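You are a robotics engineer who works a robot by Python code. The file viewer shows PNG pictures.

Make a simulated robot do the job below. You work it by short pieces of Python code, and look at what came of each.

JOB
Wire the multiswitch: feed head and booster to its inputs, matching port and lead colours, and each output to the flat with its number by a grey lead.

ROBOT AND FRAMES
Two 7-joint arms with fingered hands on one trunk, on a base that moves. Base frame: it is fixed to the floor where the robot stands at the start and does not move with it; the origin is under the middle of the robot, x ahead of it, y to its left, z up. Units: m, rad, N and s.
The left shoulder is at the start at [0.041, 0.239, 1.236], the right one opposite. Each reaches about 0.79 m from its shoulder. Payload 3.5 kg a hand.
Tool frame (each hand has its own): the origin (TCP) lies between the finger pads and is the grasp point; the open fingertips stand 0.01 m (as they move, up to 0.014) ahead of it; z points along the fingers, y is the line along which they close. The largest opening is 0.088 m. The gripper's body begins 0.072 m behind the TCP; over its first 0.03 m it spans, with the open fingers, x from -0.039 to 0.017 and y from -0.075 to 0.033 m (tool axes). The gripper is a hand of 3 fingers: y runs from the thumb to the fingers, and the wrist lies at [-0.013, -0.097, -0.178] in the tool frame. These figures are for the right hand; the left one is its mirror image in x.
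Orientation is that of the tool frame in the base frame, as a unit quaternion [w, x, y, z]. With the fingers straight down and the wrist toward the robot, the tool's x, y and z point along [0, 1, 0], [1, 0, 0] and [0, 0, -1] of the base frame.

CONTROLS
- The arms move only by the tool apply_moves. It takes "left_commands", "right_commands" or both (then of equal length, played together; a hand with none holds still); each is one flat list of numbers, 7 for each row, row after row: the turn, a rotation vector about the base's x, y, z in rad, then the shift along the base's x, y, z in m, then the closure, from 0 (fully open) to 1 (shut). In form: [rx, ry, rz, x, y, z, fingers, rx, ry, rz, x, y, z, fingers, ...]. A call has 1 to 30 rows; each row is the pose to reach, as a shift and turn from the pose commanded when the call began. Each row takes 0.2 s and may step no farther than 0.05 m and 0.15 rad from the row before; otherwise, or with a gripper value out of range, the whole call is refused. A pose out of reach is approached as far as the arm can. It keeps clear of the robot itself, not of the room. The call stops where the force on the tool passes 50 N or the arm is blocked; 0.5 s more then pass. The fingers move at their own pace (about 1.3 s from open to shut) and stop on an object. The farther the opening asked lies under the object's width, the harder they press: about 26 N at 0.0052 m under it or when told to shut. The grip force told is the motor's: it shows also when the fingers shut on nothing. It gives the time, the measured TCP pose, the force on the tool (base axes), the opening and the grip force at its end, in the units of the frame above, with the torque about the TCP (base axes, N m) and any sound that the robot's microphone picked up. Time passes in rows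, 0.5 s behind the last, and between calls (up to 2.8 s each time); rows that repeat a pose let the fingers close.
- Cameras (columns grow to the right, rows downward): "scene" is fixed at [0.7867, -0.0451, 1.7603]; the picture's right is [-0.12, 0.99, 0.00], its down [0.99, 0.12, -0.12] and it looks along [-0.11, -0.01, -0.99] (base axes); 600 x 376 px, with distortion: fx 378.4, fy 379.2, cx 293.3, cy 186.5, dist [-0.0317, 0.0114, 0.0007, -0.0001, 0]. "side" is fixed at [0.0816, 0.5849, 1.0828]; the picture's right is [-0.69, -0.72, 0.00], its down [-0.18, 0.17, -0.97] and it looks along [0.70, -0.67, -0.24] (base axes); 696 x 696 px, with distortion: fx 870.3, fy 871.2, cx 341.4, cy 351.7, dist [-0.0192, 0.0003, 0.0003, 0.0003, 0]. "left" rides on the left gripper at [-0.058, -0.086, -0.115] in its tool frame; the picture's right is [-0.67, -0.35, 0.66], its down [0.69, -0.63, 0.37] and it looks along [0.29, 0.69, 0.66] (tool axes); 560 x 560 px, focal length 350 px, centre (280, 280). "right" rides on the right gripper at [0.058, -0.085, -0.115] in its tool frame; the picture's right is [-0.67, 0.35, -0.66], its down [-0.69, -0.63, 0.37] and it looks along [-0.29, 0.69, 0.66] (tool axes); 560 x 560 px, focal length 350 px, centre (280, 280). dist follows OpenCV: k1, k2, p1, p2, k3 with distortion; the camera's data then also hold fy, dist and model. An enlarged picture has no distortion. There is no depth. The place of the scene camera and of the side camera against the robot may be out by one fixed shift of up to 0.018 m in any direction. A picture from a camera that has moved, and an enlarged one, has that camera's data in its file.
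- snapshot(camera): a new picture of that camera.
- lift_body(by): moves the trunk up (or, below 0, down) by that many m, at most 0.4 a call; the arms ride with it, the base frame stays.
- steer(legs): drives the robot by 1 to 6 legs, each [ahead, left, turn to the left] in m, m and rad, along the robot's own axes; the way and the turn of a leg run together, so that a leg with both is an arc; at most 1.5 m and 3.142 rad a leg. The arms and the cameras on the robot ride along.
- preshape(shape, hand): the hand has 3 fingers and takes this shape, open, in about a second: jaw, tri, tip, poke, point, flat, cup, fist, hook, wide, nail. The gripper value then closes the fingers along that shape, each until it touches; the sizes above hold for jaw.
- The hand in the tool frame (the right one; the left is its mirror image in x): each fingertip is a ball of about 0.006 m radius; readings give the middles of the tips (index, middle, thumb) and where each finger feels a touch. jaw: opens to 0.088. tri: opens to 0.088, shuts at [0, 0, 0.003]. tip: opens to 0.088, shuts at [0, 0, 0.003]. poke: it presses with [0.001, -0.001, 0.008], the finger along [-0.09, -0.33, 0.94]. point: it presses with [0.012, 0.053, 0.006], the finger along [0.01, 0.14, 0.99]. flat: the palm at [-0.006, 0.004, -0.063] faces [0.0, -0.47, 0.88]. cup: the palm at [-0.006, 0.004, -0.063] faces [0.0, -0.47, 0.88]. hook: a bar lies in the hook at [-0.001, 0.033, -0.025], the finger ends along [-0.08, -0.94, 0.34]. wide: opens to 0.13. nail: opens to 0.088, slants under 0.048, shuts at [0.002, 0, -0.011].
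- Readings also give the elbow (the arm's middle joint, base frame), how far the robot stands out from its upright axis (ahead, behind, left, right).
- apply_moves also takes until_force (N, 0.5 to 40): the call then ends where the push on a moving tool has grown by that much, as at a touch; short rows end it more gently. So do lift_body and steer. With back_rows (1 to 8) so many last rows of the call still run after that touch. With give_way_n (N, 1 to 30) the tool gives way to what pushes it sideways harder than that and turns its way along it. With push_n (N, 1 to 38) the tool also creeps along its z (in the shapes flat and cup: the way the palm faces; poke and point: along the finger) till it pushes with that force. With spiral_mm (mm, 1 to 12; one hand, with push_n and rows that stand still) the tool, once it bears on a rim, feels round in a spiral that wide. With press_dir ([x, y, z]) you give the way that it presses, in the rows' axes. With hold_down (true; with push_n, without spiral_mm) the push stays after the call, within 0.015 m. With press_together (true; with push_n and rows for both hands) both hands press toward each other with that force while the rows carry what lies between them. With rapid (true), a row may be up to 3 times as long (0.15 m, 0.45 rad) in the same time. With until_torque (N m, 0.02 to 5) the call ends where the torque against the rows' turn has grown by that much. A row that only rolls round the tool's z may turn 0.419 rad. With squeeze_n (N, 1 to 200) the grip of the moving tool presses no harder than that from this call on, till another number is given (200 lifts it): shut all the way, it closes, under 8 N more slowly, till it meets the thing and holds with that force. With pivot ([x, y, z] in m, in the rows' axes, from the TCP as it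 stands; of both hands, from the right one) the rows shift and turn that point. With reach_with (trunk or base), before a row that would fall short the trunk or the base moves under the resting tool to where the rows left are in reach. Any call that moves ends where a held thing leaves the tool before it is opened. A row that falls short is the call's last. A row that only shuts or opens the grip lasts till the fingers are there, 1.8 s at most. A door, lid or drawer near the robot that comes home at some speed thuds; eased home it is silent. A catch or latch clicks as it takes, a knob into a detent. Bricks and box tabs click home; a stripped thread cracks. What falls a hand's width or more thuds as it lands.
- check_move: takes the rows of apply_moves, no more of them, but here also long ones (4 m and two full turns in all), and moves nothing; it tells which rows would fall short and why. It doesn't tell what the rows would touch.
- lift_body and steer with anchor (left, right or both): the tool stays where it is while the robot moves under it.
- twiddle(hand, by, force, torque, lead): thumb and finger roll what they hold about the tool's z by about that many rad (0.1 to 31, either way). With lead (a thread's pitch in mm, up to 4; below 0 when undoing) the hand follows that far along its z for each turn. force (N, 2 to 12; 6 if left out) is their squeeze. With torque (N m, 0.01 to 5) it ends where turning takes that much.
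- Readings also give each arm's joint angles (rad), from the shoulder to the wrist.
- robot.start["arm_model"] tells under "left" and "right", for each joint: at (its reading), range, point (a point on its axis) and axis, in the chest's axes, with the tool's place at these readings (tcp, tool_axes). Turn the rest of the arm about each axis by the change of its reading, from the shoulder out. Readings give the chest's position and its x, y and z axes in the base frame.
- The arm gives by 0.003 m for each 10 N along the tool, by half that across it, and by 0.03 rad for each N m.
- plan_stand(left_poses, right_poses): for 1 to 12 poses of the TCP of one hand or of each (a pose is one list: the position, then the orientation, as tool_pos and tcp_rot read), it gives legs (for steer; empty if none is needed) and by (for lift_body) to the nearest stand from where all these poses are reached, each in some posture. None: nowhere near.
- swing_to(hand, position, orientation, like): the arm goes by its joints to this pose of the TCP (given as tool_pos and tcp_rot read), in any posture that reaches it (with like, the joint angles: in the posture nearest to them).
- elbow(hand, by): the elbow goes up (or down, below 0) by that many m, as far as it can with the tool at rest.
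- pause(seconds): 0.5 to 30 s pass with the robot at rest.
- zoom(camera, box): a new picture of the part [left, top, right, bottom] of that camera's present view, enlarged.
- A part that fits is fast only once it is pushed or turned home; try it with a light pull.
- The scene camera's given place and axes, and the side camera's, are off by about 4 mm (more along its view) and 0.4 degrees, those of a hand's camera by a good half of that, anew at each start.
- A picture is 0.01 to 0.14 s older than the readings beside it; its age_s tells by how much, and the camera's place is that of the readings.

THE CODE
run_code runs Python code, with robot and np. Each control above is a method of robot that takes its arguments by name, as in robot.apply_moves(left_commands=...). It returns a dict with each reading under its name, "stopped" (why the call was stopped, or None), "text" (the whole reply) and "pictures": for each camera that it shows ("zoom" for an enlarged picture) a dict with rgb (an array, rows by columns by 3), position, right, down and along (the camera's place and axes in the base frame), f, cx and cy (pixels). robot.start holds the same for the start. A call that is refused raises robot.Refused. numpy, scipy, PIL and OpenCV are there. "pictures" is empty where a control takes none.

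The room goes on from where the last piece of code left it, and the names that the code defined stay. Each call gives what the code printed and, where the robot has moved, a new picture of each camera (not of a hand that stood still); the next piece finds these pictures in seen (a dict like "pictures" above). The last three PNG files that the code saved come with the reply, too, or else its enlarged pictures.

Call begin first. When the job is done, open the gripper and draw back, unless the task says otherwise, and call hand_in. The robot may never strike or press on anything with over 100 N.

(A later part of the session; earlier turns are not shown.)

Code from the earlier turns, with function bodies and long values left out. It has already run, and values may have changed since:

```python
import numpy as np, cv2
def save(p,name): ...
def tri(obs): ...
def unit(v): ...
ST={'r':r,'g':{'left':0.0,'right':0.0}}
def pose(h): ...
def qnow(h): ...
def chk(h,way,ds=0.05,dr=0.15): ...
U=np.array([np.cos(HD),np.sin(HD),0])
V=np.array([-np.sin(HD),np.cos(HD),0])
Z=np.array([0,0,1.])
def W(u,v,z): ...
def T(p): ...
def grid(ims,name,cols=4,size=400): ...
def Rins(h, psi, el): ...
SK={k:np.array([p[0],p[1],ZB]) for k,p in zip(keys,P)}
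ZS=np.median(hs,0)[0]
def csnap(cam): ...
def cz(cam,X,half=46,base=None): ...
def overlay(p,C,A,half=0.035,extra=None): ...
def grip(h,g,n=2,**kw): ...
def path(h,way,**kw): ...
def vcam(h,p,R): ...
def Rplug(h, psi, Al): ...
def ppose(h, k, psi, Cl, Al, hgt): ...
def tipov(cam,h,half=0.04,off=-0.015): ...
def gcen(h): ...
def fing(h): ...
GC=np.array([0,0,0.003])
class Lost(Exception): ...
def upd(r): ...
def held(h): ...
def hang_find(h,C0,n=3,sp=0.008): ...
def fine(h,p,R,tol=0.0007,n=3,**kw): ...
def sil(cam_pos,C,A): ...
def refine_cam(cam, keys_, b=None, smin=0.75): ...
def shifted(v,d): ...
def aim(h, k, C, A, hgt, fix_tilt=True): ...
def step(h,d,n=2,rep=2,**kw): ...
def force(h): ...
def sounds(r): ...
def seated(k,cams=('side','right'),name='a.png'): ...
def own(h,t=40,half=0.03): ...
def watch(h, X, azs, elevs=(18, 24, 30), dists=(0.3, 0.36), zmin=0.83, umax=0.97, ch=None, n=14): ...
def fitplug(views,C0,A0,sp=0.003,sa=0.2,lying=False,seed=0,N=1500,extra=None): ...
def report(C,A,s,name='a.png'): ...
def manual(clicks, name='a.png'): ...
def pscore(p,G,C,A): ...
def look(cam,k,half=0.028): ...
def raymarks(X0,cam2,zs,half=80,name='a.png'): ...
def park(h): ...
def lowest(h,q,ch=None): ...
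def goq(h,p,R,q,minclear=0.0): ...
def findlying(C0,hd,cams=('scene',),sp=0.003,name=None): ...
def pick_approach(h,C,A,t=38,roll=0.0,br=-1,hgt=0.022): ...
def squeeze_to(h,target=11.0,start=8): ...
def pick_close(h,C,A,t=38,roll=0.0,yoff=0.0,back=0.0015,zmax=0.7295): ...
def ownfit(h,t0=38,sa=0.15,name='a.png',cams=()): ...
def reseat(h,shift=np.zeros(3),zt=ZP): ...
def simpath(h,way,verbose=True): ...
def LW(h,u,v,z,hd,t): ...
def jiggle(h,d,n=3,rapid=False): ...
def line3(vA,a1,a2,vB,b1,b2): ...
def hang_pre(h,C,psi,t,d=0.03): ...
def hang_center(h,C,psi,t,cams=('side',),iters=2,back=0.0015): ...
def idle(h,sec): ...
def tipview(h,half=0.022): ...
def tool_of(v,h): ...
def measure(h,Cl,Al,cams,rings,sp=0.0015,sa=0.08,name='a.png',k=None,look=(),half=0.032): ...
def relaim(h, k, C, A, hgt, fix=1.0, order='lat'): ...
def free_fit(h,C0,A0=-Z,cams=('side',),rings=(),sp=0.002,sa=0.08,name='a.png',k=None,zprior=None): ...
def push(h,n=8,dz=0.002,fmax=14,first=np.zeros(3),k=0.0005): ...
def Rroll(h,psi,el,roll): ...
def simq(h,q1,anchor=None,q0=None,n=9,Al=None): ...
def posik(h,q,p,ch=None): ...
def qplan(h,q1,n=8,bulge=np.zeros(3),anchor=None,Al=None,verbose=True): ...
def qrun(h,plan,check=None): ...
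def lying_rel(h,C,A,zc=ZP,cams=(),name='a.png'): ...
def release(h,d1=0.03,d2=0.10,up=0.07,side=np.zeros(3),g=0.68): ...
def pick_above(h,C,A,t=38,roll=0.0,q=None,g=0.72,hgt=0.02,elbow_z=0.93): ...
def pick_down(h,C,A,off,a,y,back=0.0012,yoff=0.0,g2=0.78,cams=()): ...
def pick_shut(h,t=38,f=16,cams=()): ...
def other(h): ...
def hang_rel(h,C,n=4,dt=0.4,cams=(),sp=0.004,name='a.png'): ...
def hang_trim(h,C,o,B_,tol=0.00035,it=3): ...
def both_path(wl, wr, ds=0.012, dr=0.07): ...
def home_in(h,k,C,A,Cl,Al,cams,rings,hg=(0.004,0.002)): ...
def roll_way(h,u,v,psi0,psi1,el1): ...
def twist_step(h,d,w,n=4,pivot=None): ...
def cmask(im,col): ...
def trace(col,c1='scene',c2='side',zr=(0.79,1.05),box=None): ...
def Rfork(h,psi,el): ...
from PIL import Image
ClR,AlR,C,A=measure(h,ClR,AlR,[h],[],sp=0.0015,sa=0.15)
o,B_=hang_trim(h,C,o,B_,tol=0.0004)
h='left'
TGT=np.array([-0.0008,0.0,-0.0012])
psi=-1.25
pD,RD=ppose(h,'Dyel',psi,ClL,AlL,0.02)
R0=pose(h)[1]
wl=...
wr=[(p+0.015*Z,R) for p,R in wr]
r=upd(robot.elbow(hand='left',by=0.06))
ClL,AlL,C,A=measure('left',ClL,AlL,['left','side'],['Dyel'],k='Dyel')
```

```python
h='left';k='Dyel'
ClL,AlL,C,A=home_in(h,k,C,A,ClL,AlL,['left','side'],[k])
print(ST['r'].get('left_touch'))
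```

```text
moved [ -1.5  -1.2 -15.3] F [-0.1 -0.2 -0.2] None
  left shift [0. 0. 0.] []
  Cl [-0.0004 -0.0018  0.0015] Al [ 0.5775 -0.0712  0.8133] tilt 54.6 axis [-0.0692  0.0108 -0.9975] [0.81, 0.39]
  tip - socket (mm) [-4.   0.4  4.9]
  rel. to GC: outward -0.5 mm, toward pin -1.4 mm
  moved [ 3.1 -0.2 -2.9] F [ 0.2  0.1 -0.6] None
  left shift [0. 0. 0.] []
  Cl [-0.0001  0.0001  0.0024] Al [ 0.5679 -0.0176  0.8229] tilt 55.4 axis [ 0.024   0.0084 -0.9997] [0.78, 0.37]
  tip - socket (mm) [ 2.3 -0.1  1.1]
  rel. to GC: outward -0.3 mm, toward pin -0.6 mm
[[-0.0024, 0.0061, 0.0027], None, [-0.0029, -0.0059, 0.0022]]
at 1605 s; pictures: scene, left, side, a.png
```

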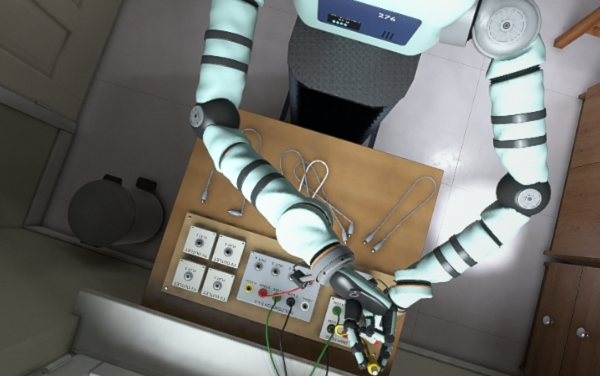

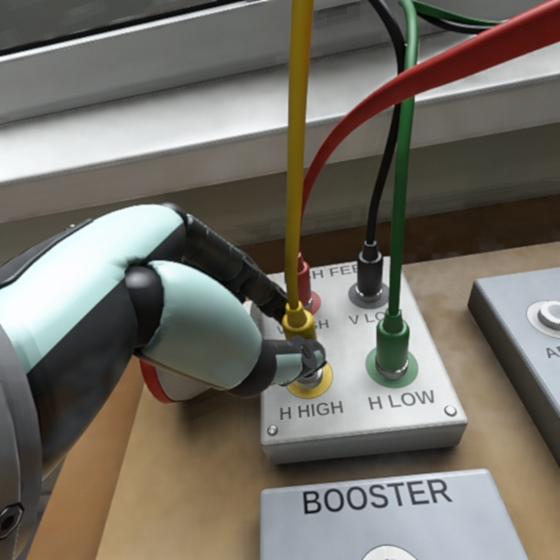

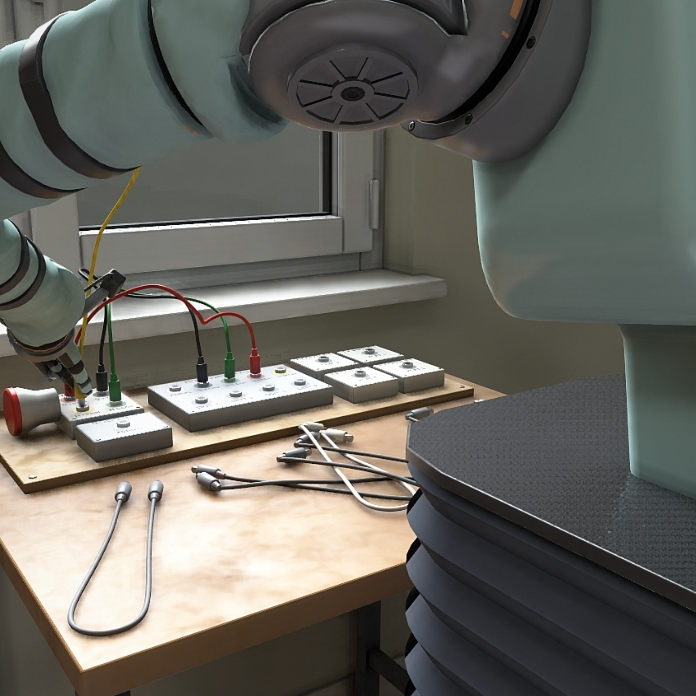

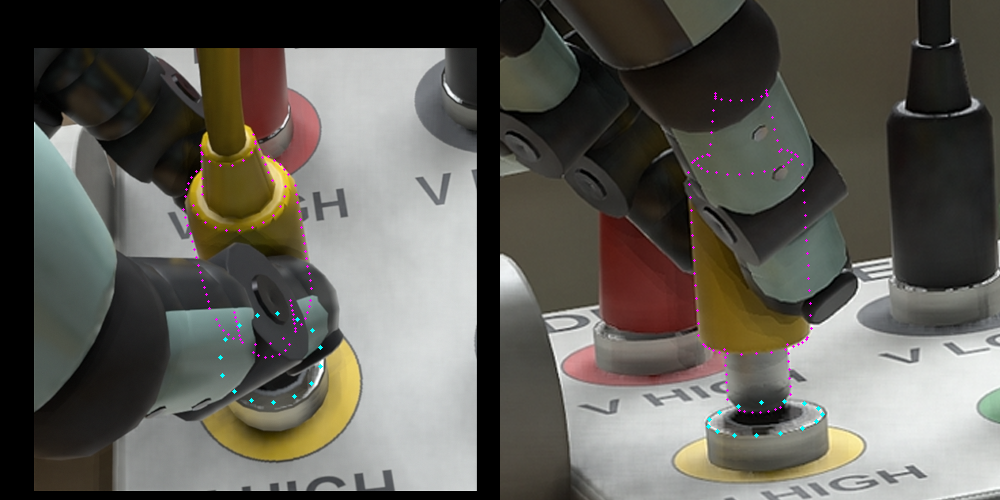

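```python
relaim(h,k,C,A,0.0015,fix=0.7);upd(robot.pause(seconds=0.5))
ClL,AlL,C,A=measure(h,ClL,AlL,['left','side'],[k],k=k,sp=0.0008,sa=0.04)
```

```text
moved [-2.   0.3  0.5] F [-0.1 -0.3 -0.3] None
  left shift [0. 0. 0.] []
  Cl [-0.0004 -0.001   0.0023] Al [ 0.56   -0.056   0.8266] tilt 55.9 axis [-0.0191 -0.0173 -0.9997] [0.82, 0.27]
  tip - socket (mm) [-1.1 -0.9  2.4]
  rel. to GC: outward -0.1 mm, toward pin -0.7 mm
at 1606 s; pictures: scene, side, a.png
```

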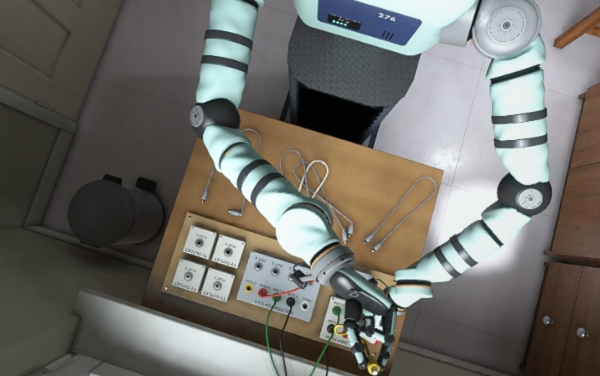

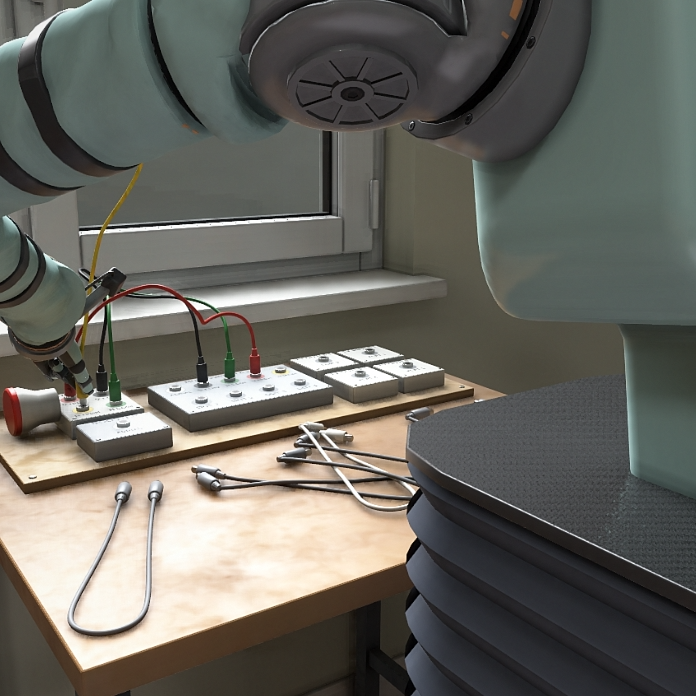

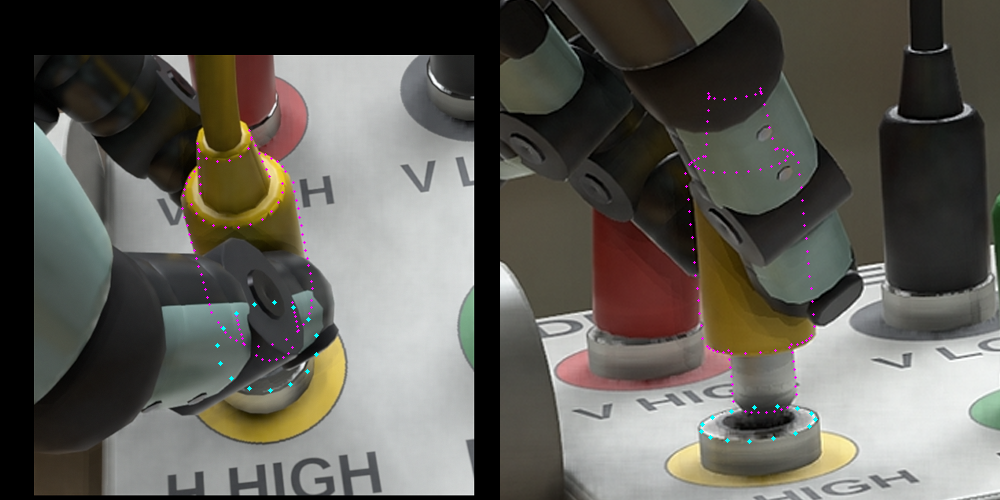

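```python
step(h,0.0006*U+0.0007*V-0.002*Z);print(np.round(force(h),1))
ok=push(h,10,dz=0.0018,fmax=14);print(ok)
save(look('side',k),'a.png') if isinstance(look('side',k),dict) else grid([look('side',k)],'a.png',1,600)
```

```text
[-0.  -0.2  0.2]
  0 dz -1.9 F [0.5 0.8 3.7] w 0.0101 f 10.8 [] 
  1 dz -2.5 F [-0.  -0.2  5.3] w 0.0104 f 11.4 [] 
  2 dz -2.2 F [-0.2 -0.5  7.7] w 0.0105 f 10.9 [] 
  3 dz -2.6 F [-0.6 -0.5 11.8] w 0.0107 f 11.1 [] 
  4 dz -3.1 F [-0.6  1.2 12.5] w 0.0101 f 11.3 [] 
  5 dz -8.2 F [-0.9  0.1  7.7] w 0.0087 f 11.0 [] 
  6 dz -9.5 F [-1.4  0.7 10.2] w 0.0087 f 10.7 [] 
  7 dz -11.3 F [-0.9  1.2 11.6] w 0.0087 f 11.5 [] 
  8 dz -14.4 F [-1.5  0.1  8.1] w 0.0088 f 11.5 [] 
  9 dz -14.9 F [-1.   0.1  9.4] w 0.0087 f 11.2 [] 
False
at 1616 s; pictures: scene, left, side, a.png
```

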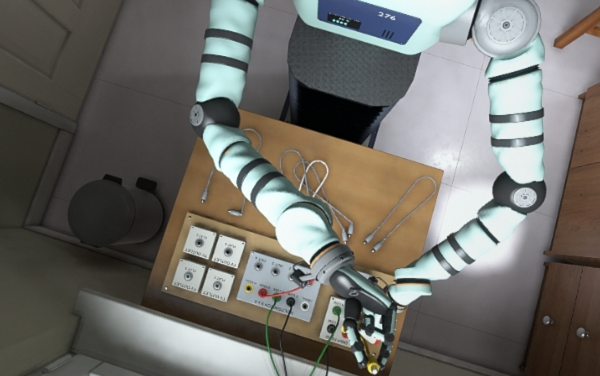

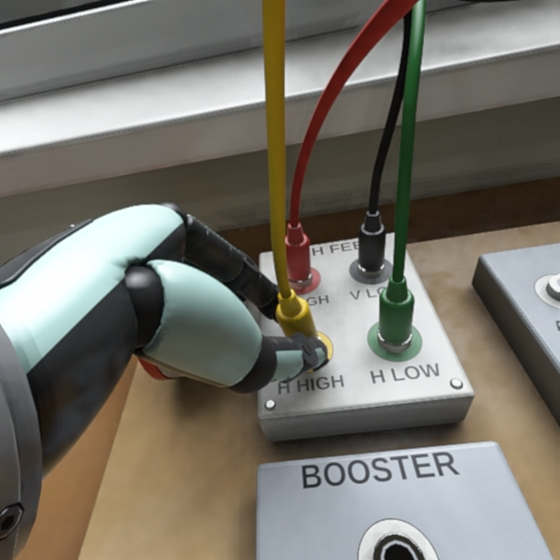

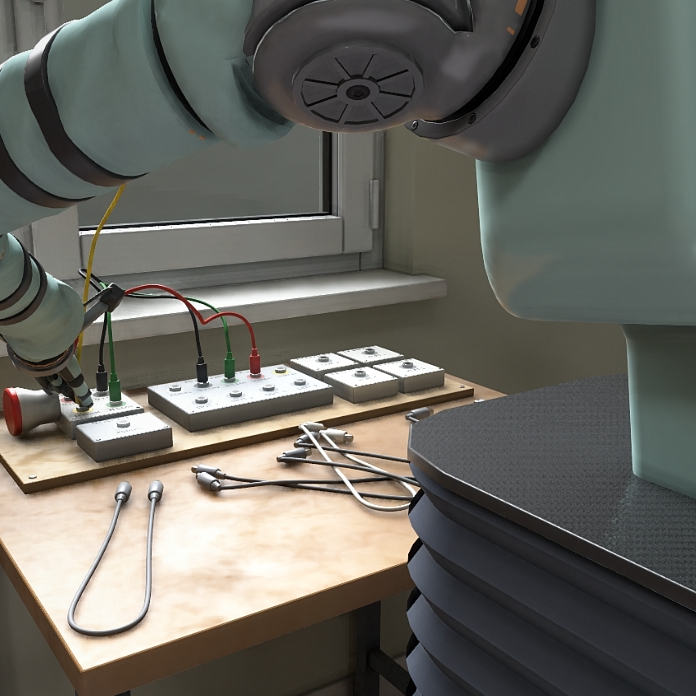

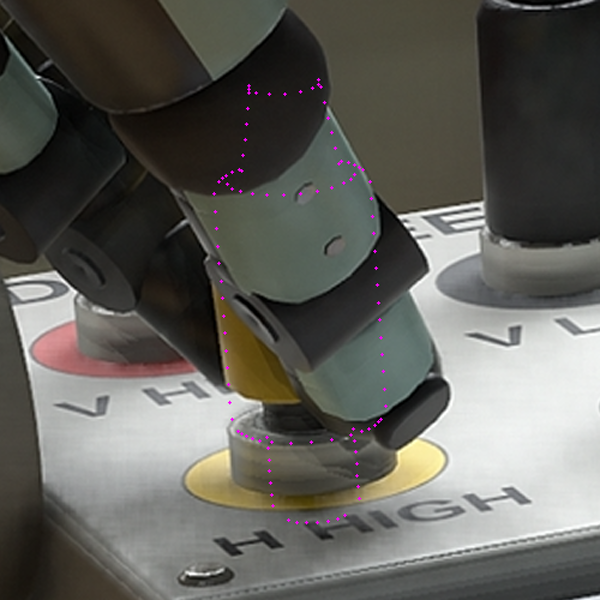

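```python
r=step(h,0.003*Z,n=2);print(np.round(force(h),1));fing(h)
Cl2,Al2,C,A=measure(h,np.array([-0.003,0,-0.003]),AlL,['left','side'],[k],k=k,sp=0.003,sa=0.15)
print(T(C-SK[k]),T(A),T(pose(h)[0]+pose(h)[1]@GC-SK[k]),SK[k][2],ZS)
```

```text
[-0.1 -0.9  5.2]
  t 1616.9 w 0.0086 f 11.0 tips [[-0.0016, 0.0092, 0.0029], [-0.0022, -0.01, 0.0022]] touch [[-0.0023, 0.0072, 0.0029], None, [-0.0025, -0.0061, 0.0017]] F [-0.23, -0.87, 5.15]
  left shift [0. 0. 0.] []
  Cl [-0.0054 -0.0019 -0.0064] Al [ 0.472  -0.0203  0.8814] tilt 61.8 axis [ 0.048  -0.1047 -0.9933] [0.81, 0.23]
  tip - socket (mm) [-2.7  0.4 -2.9]
  rel. to GC: outward 0.4 mm, toward pin -10.8 mm
[-0.0037  0.0026  0.0226] [ 0.048  -0.1047 -0.9933] [-0.0031  0.0014  0.0118] 0.756 0.7606590085667533
at 1617 s; pictures: scene, side, a.png
```

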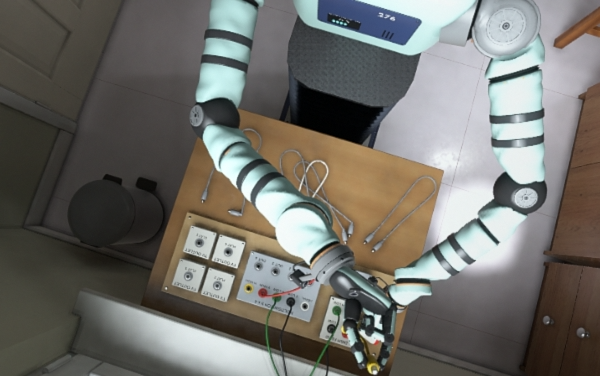

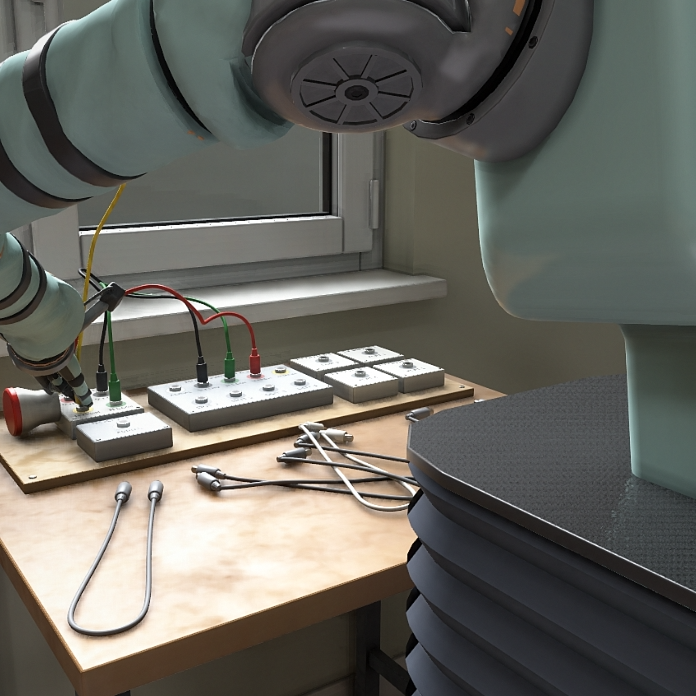

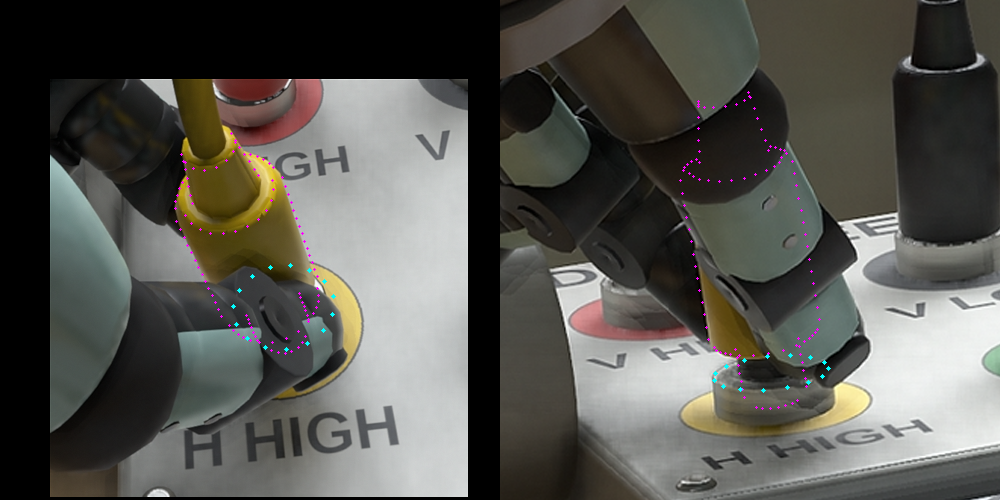

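```python
p,R=pose('right');path('right',[(p+0.035*V+0.01*U-0.008*Z,R)],ds=0.008)
r=step(h,0.002*Z,n=2);print(np.round(force(h),1))
grip(h,0.77,4);fing(h)
step(h,0.0125*Z,n=4);idle('right',0.8)
Cq=np.r_[SK[k][:2],ZS+0.018]
def rel_socket(h,k,Cq,Aq=-Z,cams=('side',),name='a.png',sp=0.002,sa=0.12):
    vw=[cz(h,Cq,64)]+[cz(c,Cq,58) for c in cams];p,R=tool_of(vw[0],h)
    ex=lambda C_,A_:0.004*np.sum((((C_+0.0195*A_)[:,:2]-SK[k][:2])/0.001)**2,1)
    C2,A2,s=fitplug(vw,Cq,Aq,sp=sp,sa=sa,N=1600,extra=ex)
    dd=unit(R[:,2]*[1,1,0]);yy=unit(R[:,1]*[1,1,0]);off=C2-(p+R@GC)
    print('  outward %.1f lateral %.1f up %.1f'%tuple(np.array([off@dd,off@yy,off[2]])*1000),s,'tip-socket',np.round(T(C2+0.021*A2-np.r_[SK[k][:2],ZS])*1000,1),'axis',T(A2))
    grid([overlay(v,C2,A2,0.035,p+np.array([[0,0.012,0.003],[0,0,0.003],[0,-0.012,0.003]])@R.T) for v in vw],name,len(vw),500)
    return C2,A2,np.array([off@dd,off@yy,off[2]]),np.array([dd,yy,Z])
C,A,o,B_=rel_socket(h,k,Cq,A)
```

```text
[ 2.2 -1.9  0.9]
  t 1621.8 w 0.0198 f 0.0 tips [[-0.0002, 0.0158, 0.0028], [0.0, -0.0154, 0.0023]] touch None F [0.4, -0.72, 0.21]
  outward -0.4 lateral -0.3 up -3.6 [0.55, 0.4] tip-socket [-0.5 -0.3 -3.6] axis [ 0.0927 -0.1002 -0.9906]
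at 1625 s; pictures: scene, right, left, side, a.png
```

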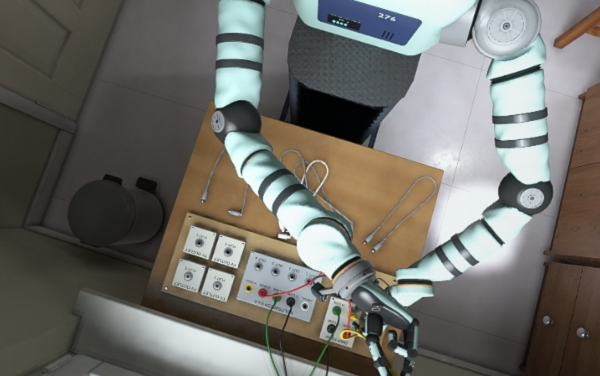

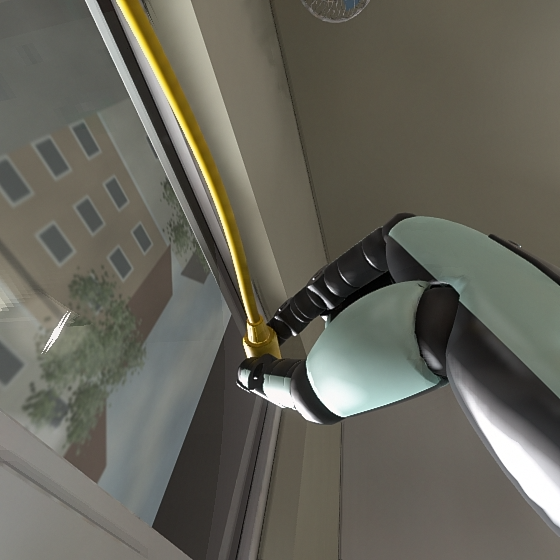

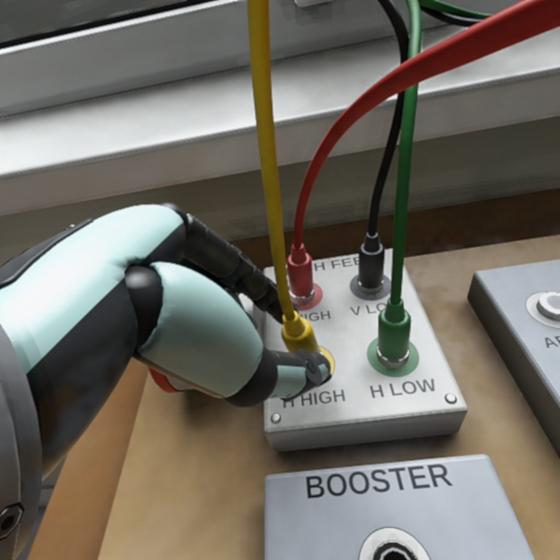

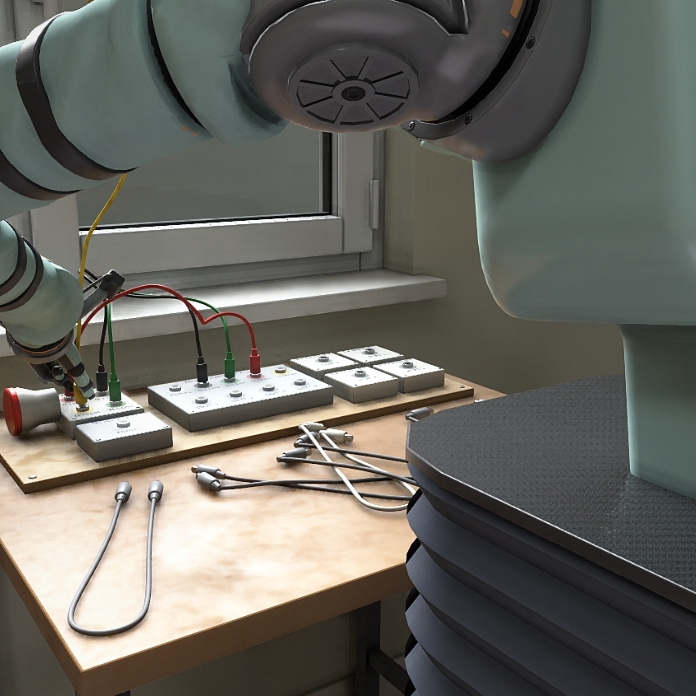

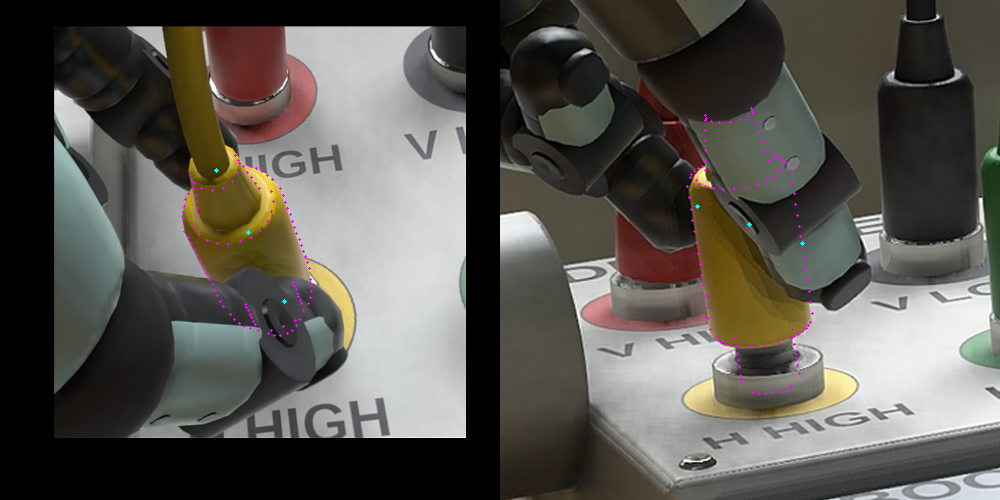

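```python
r=grip(h,1.0,6,squeeze_n=6);fing(h);held(h)
r=grip(h,1.0,3,squeeze_n=14);fing(h);held(h)
C,A,o,B_=rel_socket(h,k,C,A,name='b.png')
def upright(h,C,A,f=1.0,dz=-0.0004):
    w=np.cross(A,-Z);n=np.linalg.norm(w);w=w/n*np.arcsin(n)*f
    piv=C+0.0195*A-pose(h)[0]
    return twist_step(h,dz*Z,w,n=4,pivot=piv)
upright(h,C,A);upd(robot.pause(seconds=0.5))
C,A,o,B_=rel_socket(h,k,C,-Z)
```

```text
t 1626.9 w 0.0086 f 5.7 tips [[0.0002, 0.0096, 0.0037], [0.0002, -0.0123, 0.003]] touch [[0.0, 0.0062, 0.0036], None, [-0.0005, -0.0074, 0.002]] F [-0.13, -0.11, 0.08]
  t 1627.6 w 0.0075 f 14.4 tips [[-0.001, 0.0097, 0.0031], [-0.0002, -0.0108, 0.0018]] touch [[-0.0003, 0.0071, 0.0026], None, [0.0002, -0.0067, 0.0016]] F [-0.01, -0.55, 0.02]
  outward -0.5 lateral -0.3 up -3.3 [0.51, 0.35] tip-socket [-1.5 -0.2 -3.5] axis [ 0.0461 -0.0975 -0.9942]
  F [0.4 0.2 0.7] 14.0 [] None
  outward -0.4 lateral 1.1 up -3.3 [0.47, 0.38] tip-socket [-1.2 -0.1 -3.4] axis [ 0.0366 -0.0352 -0.9987]
at 1630 s; pictures: scene, left, side, b.png, a.png
```

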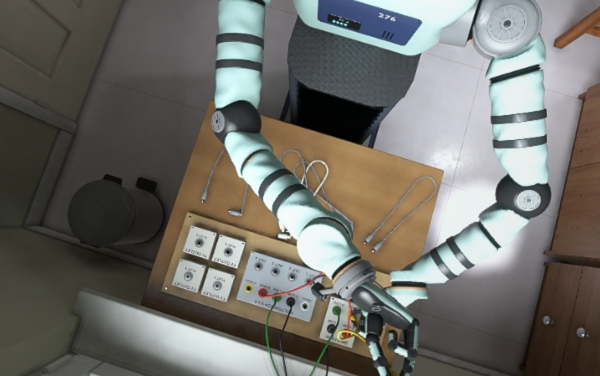

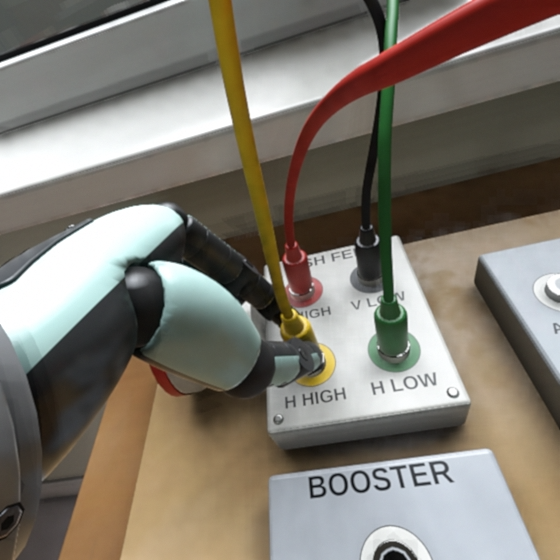

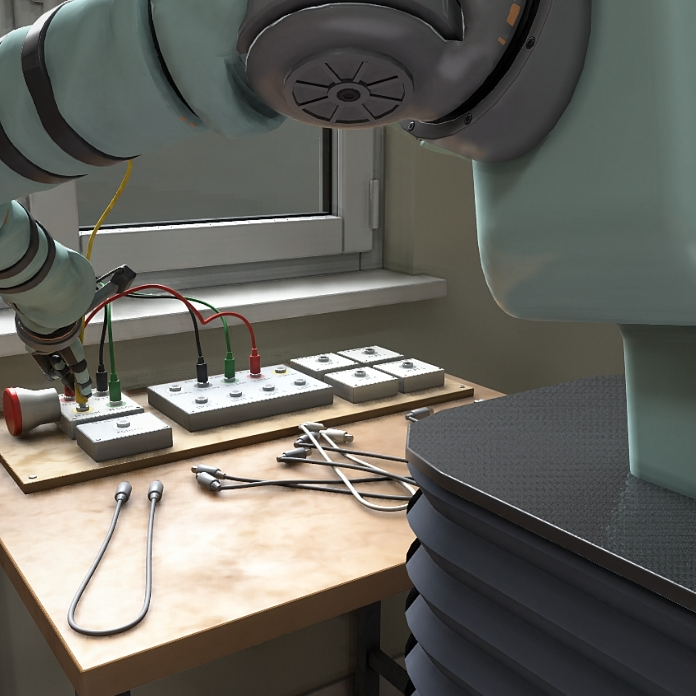

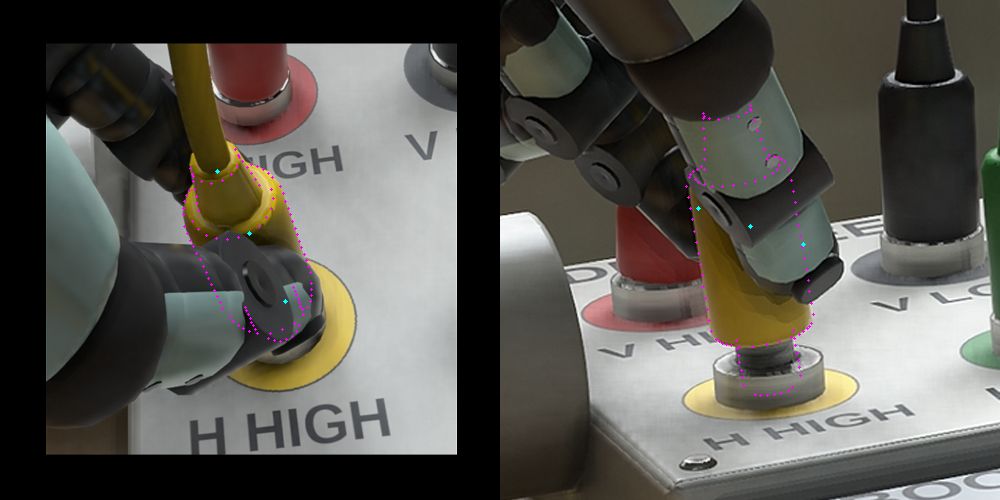

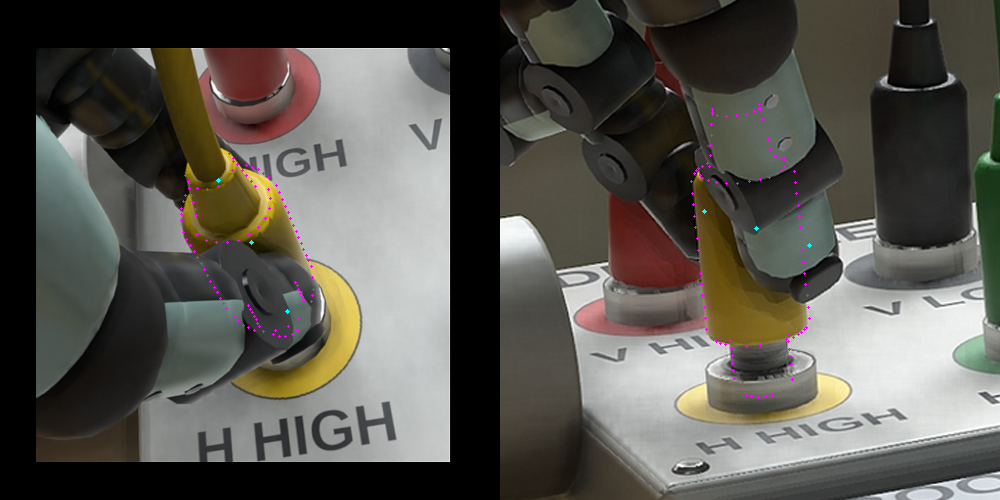

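```python
ok=push(h,7,dz=0.0016,fmax=16,first=0.0008*U-0.0009*V,k=0.0);print(ok)
grid([look('side',k),look('left',k)],'a.png',2,500)
```

```text
0 dz 0.3 F [0.1 1.4 4.4] w 0.0074 f 14.2 [] 
  1 dz -1.0 F [0.5 0.5 6.5] w 0.0074 f 13.9 [] 
  2 dz -1.5 F [1.1 0.4 8.6] w 0.0074 f 13.9 [] 
  3 dz -2.9 F [ 0.4  0.5 11.1] w 0.0080 f 13.8 [] 
  4 dz -4.6 F [ 0.3  1.2 10.3] w 0.0081 f 13.6 [] 
  5 dz -5.1 F [1.8 1.2 9.4] w 0.0081 f 14.3 ['heard: snap'] 
True
at 1636 s; pictures: scene, left, side, a.png
```

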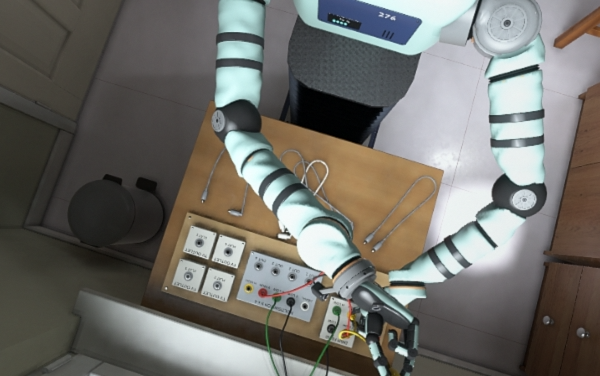

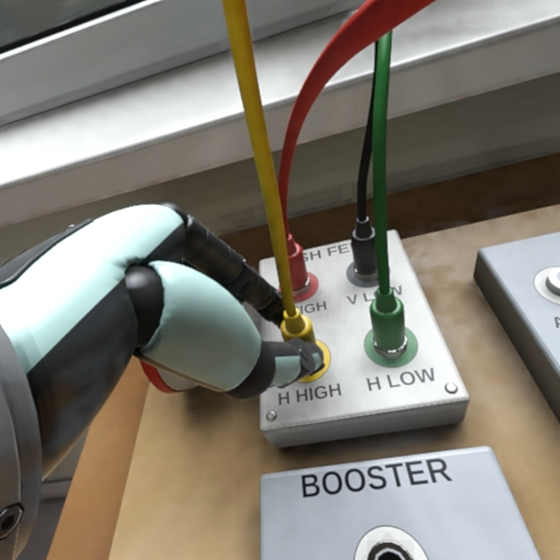

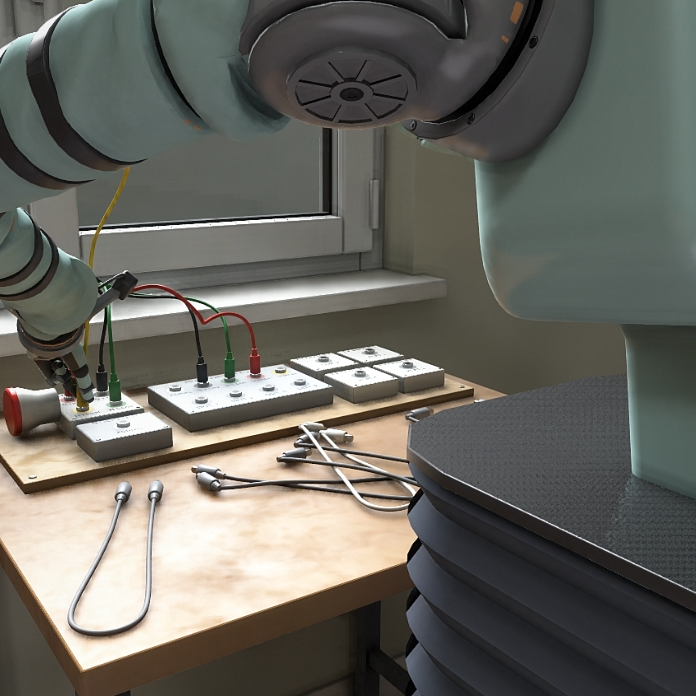

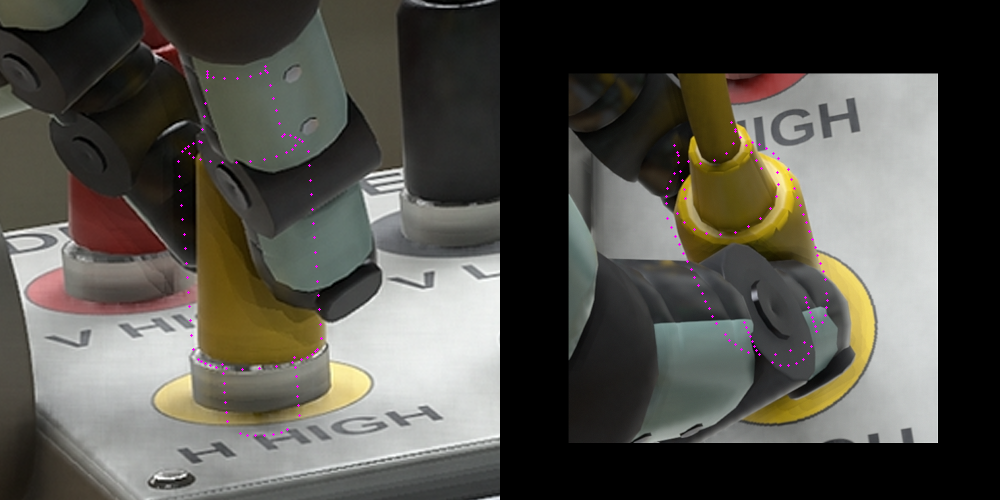

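```python
h='left'
step(h,0.003*Z,rep=1);grip(h,0.72,4);fing(h)
p,R=pose(h)
r=path(h,[(p-0.03*R[:,2]+0.003*Z,R),(p-0.09*R[:,2]+0.02*V,R)],ds=0.01,until_force=3);print(np.round(force(h),1))
way=[(W(0.86,0.40,0.98),Rins(h,-1.1,0.85)),(W(0.78,0.42,1.06),Rins(h,-1.0,0.75))]
simpath(h,way);r=path(h,way,ds=0.025)
h='right';print(np.round(qnow(h),2),T(pose(h)[0]),T(ST['r']['right_elbow']))
rw=roll_way('right',0.95,0.07,0.1,0.9,0.6)
simpath(h,rw);print(chk(h,rw)['text'][:300])
D=np.r_[SK['Dyel'][:2],ZS+0.012];print([round(np.linalg.norm(w[0]-D),3) for w in rw])
ClR,AlR,C,A=measure(h,ClR,AlR,[h],[],sp=0.001,sa=0.1)
```

```text
t 1639.2 w 0.0242 f 0.0 tips [[0.0002, 0.0177, 0.0034], [-0.0001, -0.0187, 0.0026]] touch None F [-0.09, 0.43, 0.09]
[ 0.9  0.7 -0.5]
   [0.86 0.4  0.98] [ 1.38  1.48 -1.35  1.8   1.18 -0.6   1.92] err 0.0 clear 0.173 elbow [0.47 0.61 1.17]
   [0.78 0.42 1.06] [ 1.4   1.83 -1.27  2.15  1.2  -0.65  2.15] err 0.0 clear 0.303 elbow [0.38 0.63 1.22]
[ 1.47  0.13 -0.59  1.15 -0.06 -0.11 -0.89] [0.9112 0.2747 1.2584] [ 0.6109 -0.0646  1.0704]
   [0.93 0.12 1.17] [ 1.2   0.52 -0.66  1.52  0.13 -0.24 -0.78] err 0.0 clear 0.218 elbow [ 0.59 -0.2   1.02]
   [0.94 0.08 1.12] [ 0.95  0.29 -0.33  1.5   0.26 -0.12 -0.56] err 0.0 clear 0.138 elbow [ 0.55 -0.16  0.94]
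   [0.95 0.07 1.08] [ 0.85 -0.12  0.06  1.46  0.43 -0.18 -0.31] err 0.0 clear 0.104 elbow [ 0.51 -0.06  0.91]
   [0.95 0.07 1.03] [ 0.91 -0.37  0.32  1.52  0.   -0.69  0.75] err 0.0 clear 0.122 elbow [0.5  0.01 0.93]
   [0.95 0.07 0.96] [ 1.   -0.37  0.43  1.41  0.01 -1.13  1.25] err 0.0 clear 0.138 elbow [0.51 0.01 0.94]
every row is in reach
right fingertips at the last pose, as now bent (base frame): [[0.954, -0.106, 0.959], [0.911, -0.13, 0.982], [0.94, -0.092, 0.959]]
[np.float64(0.439), np.float64(0.414), np.float64(0.387), np.float64(0.349), np.float64(0.301)]
  Cl [-0.0003 -0.0009  0.0013] Al [-0.8003 -0.0048  0.5996] tilt 36.8 axis [0.1204 0.0124 0.9927] [0.79]
  rel. to GC: outward -1.5 mm, toward pin -0.8 mm
at 1647 s; pictures: scene, left, side, a.png
```

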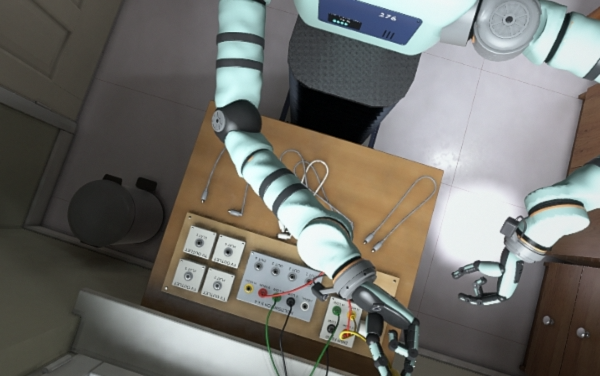

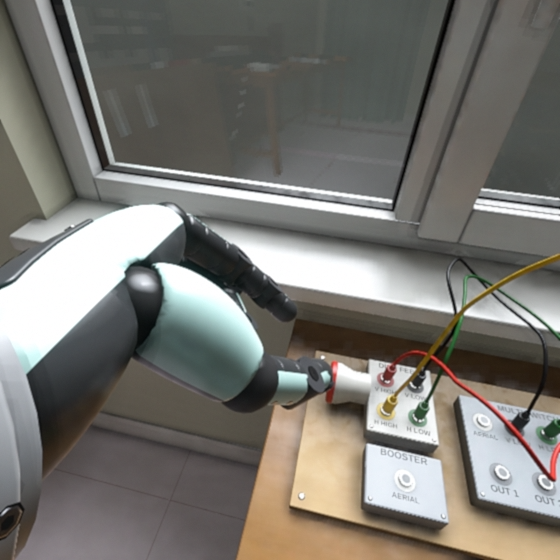

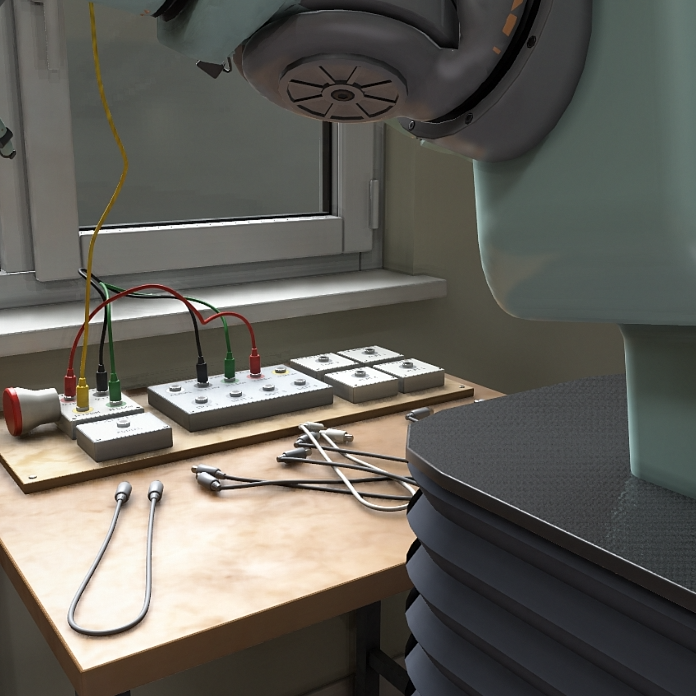

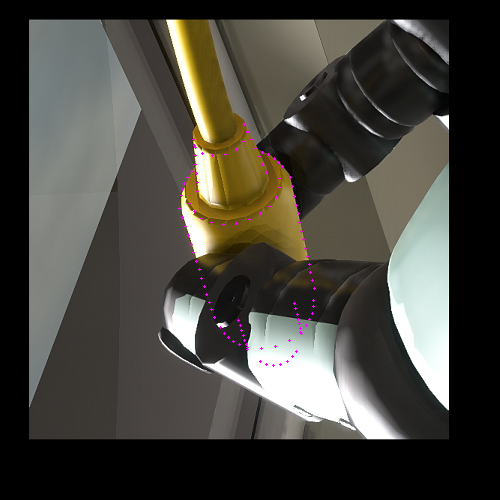

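```python
sd=csnap('side');sc=csnap('scene');lf=csnap('left')
save(cz('scene',W(0.93,0.26,1.0),60),'a.png')
def ymask(im):
    im=im.astype(float);r,g,b=im[...,0],im[...,1],im[...,2]
    return (r>1.5*b+15)&(g>1.35*b+10)&(g>0.68*r)
m=ymask(sd['rgb']);m[:, 160:]=0;m[380:]=0
ml=cv2.dilate(ymask(lf['rgb']).astype(np.uint8),np.ones((3,3)));ms=cv2.dilate(ymask(sc['rgb']).astype(np.uint8),np.ones((2,2)))
Image.fromarray(np.hstack([cv2.resize(m.astype(np.uint8)*255,(560,560)),ml*255,cv2.resize(ms*255,(894,560))])).save('b.png')
```

```text
at 1647 s; pictures: a.png
```

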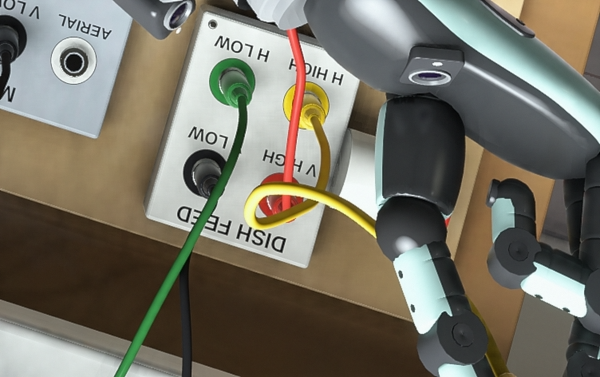

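```python
q=cz('scene',W(0.93,0.26,1.0),60)
poly=np.array([(318,125),(325,160),(322,190),(305,208),(280,219),(255,222),(247,212),(252,196),(275,189),(300,191),(340,205),(378,232)],float)
sp_=np.array([(85,360),(87,320),(89,280),(92,245),(102,220),(117,197),(127,170),(120,145),(108,120),(100,80),(96,40),(93,5)],float)
from scipy.interpolate import interp1d
sps=interp1d(np.arange(len(sp_)),sp_,axis=0)(np.linspace(0,len(sp_)-1,200))
for x,y in poly:
    res=[tri([(q,x,y),(sd,a_,b_)]) for a_,b_ in sps];e=np.array([r_[1][0] for r_ in res])
    idx=[i for i in range(1,199) if e[i]<=e[i-1] and e[i]<e[i+1] and e[i]<0.003]
    print((x,y),[(np.round(T(res[i][0]),3).tolist(),e[i]) for i in idx])
```

```text
(np.float64(318.0), np.float64(125.0)) [([0.933, 0.298, 0.832], np.float64(0.0001)), ([0.905, 0.26, 1.003], np.float64(0.0001)), ([0.898, 0.252, 1.04], np.float64(0.0001))]
(np.float64(325.0), np.float64(160.0)) [([0.934, 0.289, 0.905], np.float64(0.0)), ([0.921, 0.273, 0.977], np.float64(0.0001)), ([0.906, 0.254, 1.059], np.float64(0.0001))]
(np.float64(322.0), np.float64(190.0)) [([0.938, 0.281, 0.948], np.float64(0.0004)), ([0.915, 0.254, 1.066], np.float64(0.0))]
(np.float64(305.0), np.float64(208.0)) [([0.949, 0.278, 0.94], np.float64(0.0)), ([0.947, 0.276, 0.95], np.float64(0.0)), ([0.923, 0.251, 1.065], np.float64(0.0001))]
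(np.float64(280.0), np.float64(219.0)) [([0.967, 0.279, 0.894], np.float64(0.0)), ([0.949, 0.262, 0.977], np.float64(0.0001)), ([0.931, 0.245, 1.057], np.float64(0.0))]
(np.float64(255.0), np.float64(222.0)) [([0.984, 0.281, 0.838], np.float64(0.0)), ([0.949, 0.25, 0.992], np.float64(0.0001)), ([0.938, 0.239, 1.043], np.float64(0.0001))]
(np.float64(247.0), np.float64(212.0)) [([0.942, 0.242, 1.011], np.float64(0.0)), ([0.937, 0.237, 1.034], np.float64(0.0001))]
(np.float64(252.0), np.float64(196.0)) [([0.933, 0.239, 1.025], np.float64(0.0)), ([0.932, 0.238, 1.031], np.float64(0.0002))]
(np.float64(275.0), np.float64(189.0)) [([0.968, 0.287, 0.831], np.float64(0.0)), ([0.934, 0.253, 0.996], np.float64(0.0001)), ([0.925, 0.243, 1.042], np.float64(0.0001))]
(np.float64(300.0), np.float64(191.0)) [([0.952, 0.284, 0.897], np.float64(0.0)), ([0.936, 0.266, 0.978], np.float64(0.0001)), ([0.919, 0.249, 1.057], np.float64(0.0))]
(np.float64(340.0), np.float64(205.0)) [([0.916, 0.259, 1.078], np.float64(0.0001))]
(np.float64(378.0), np.float64(232.0)) [([0.914, 0.266, 1.109], np.float64(0.0))]
at 1647 s; pictures: 2512_zoom.png
```

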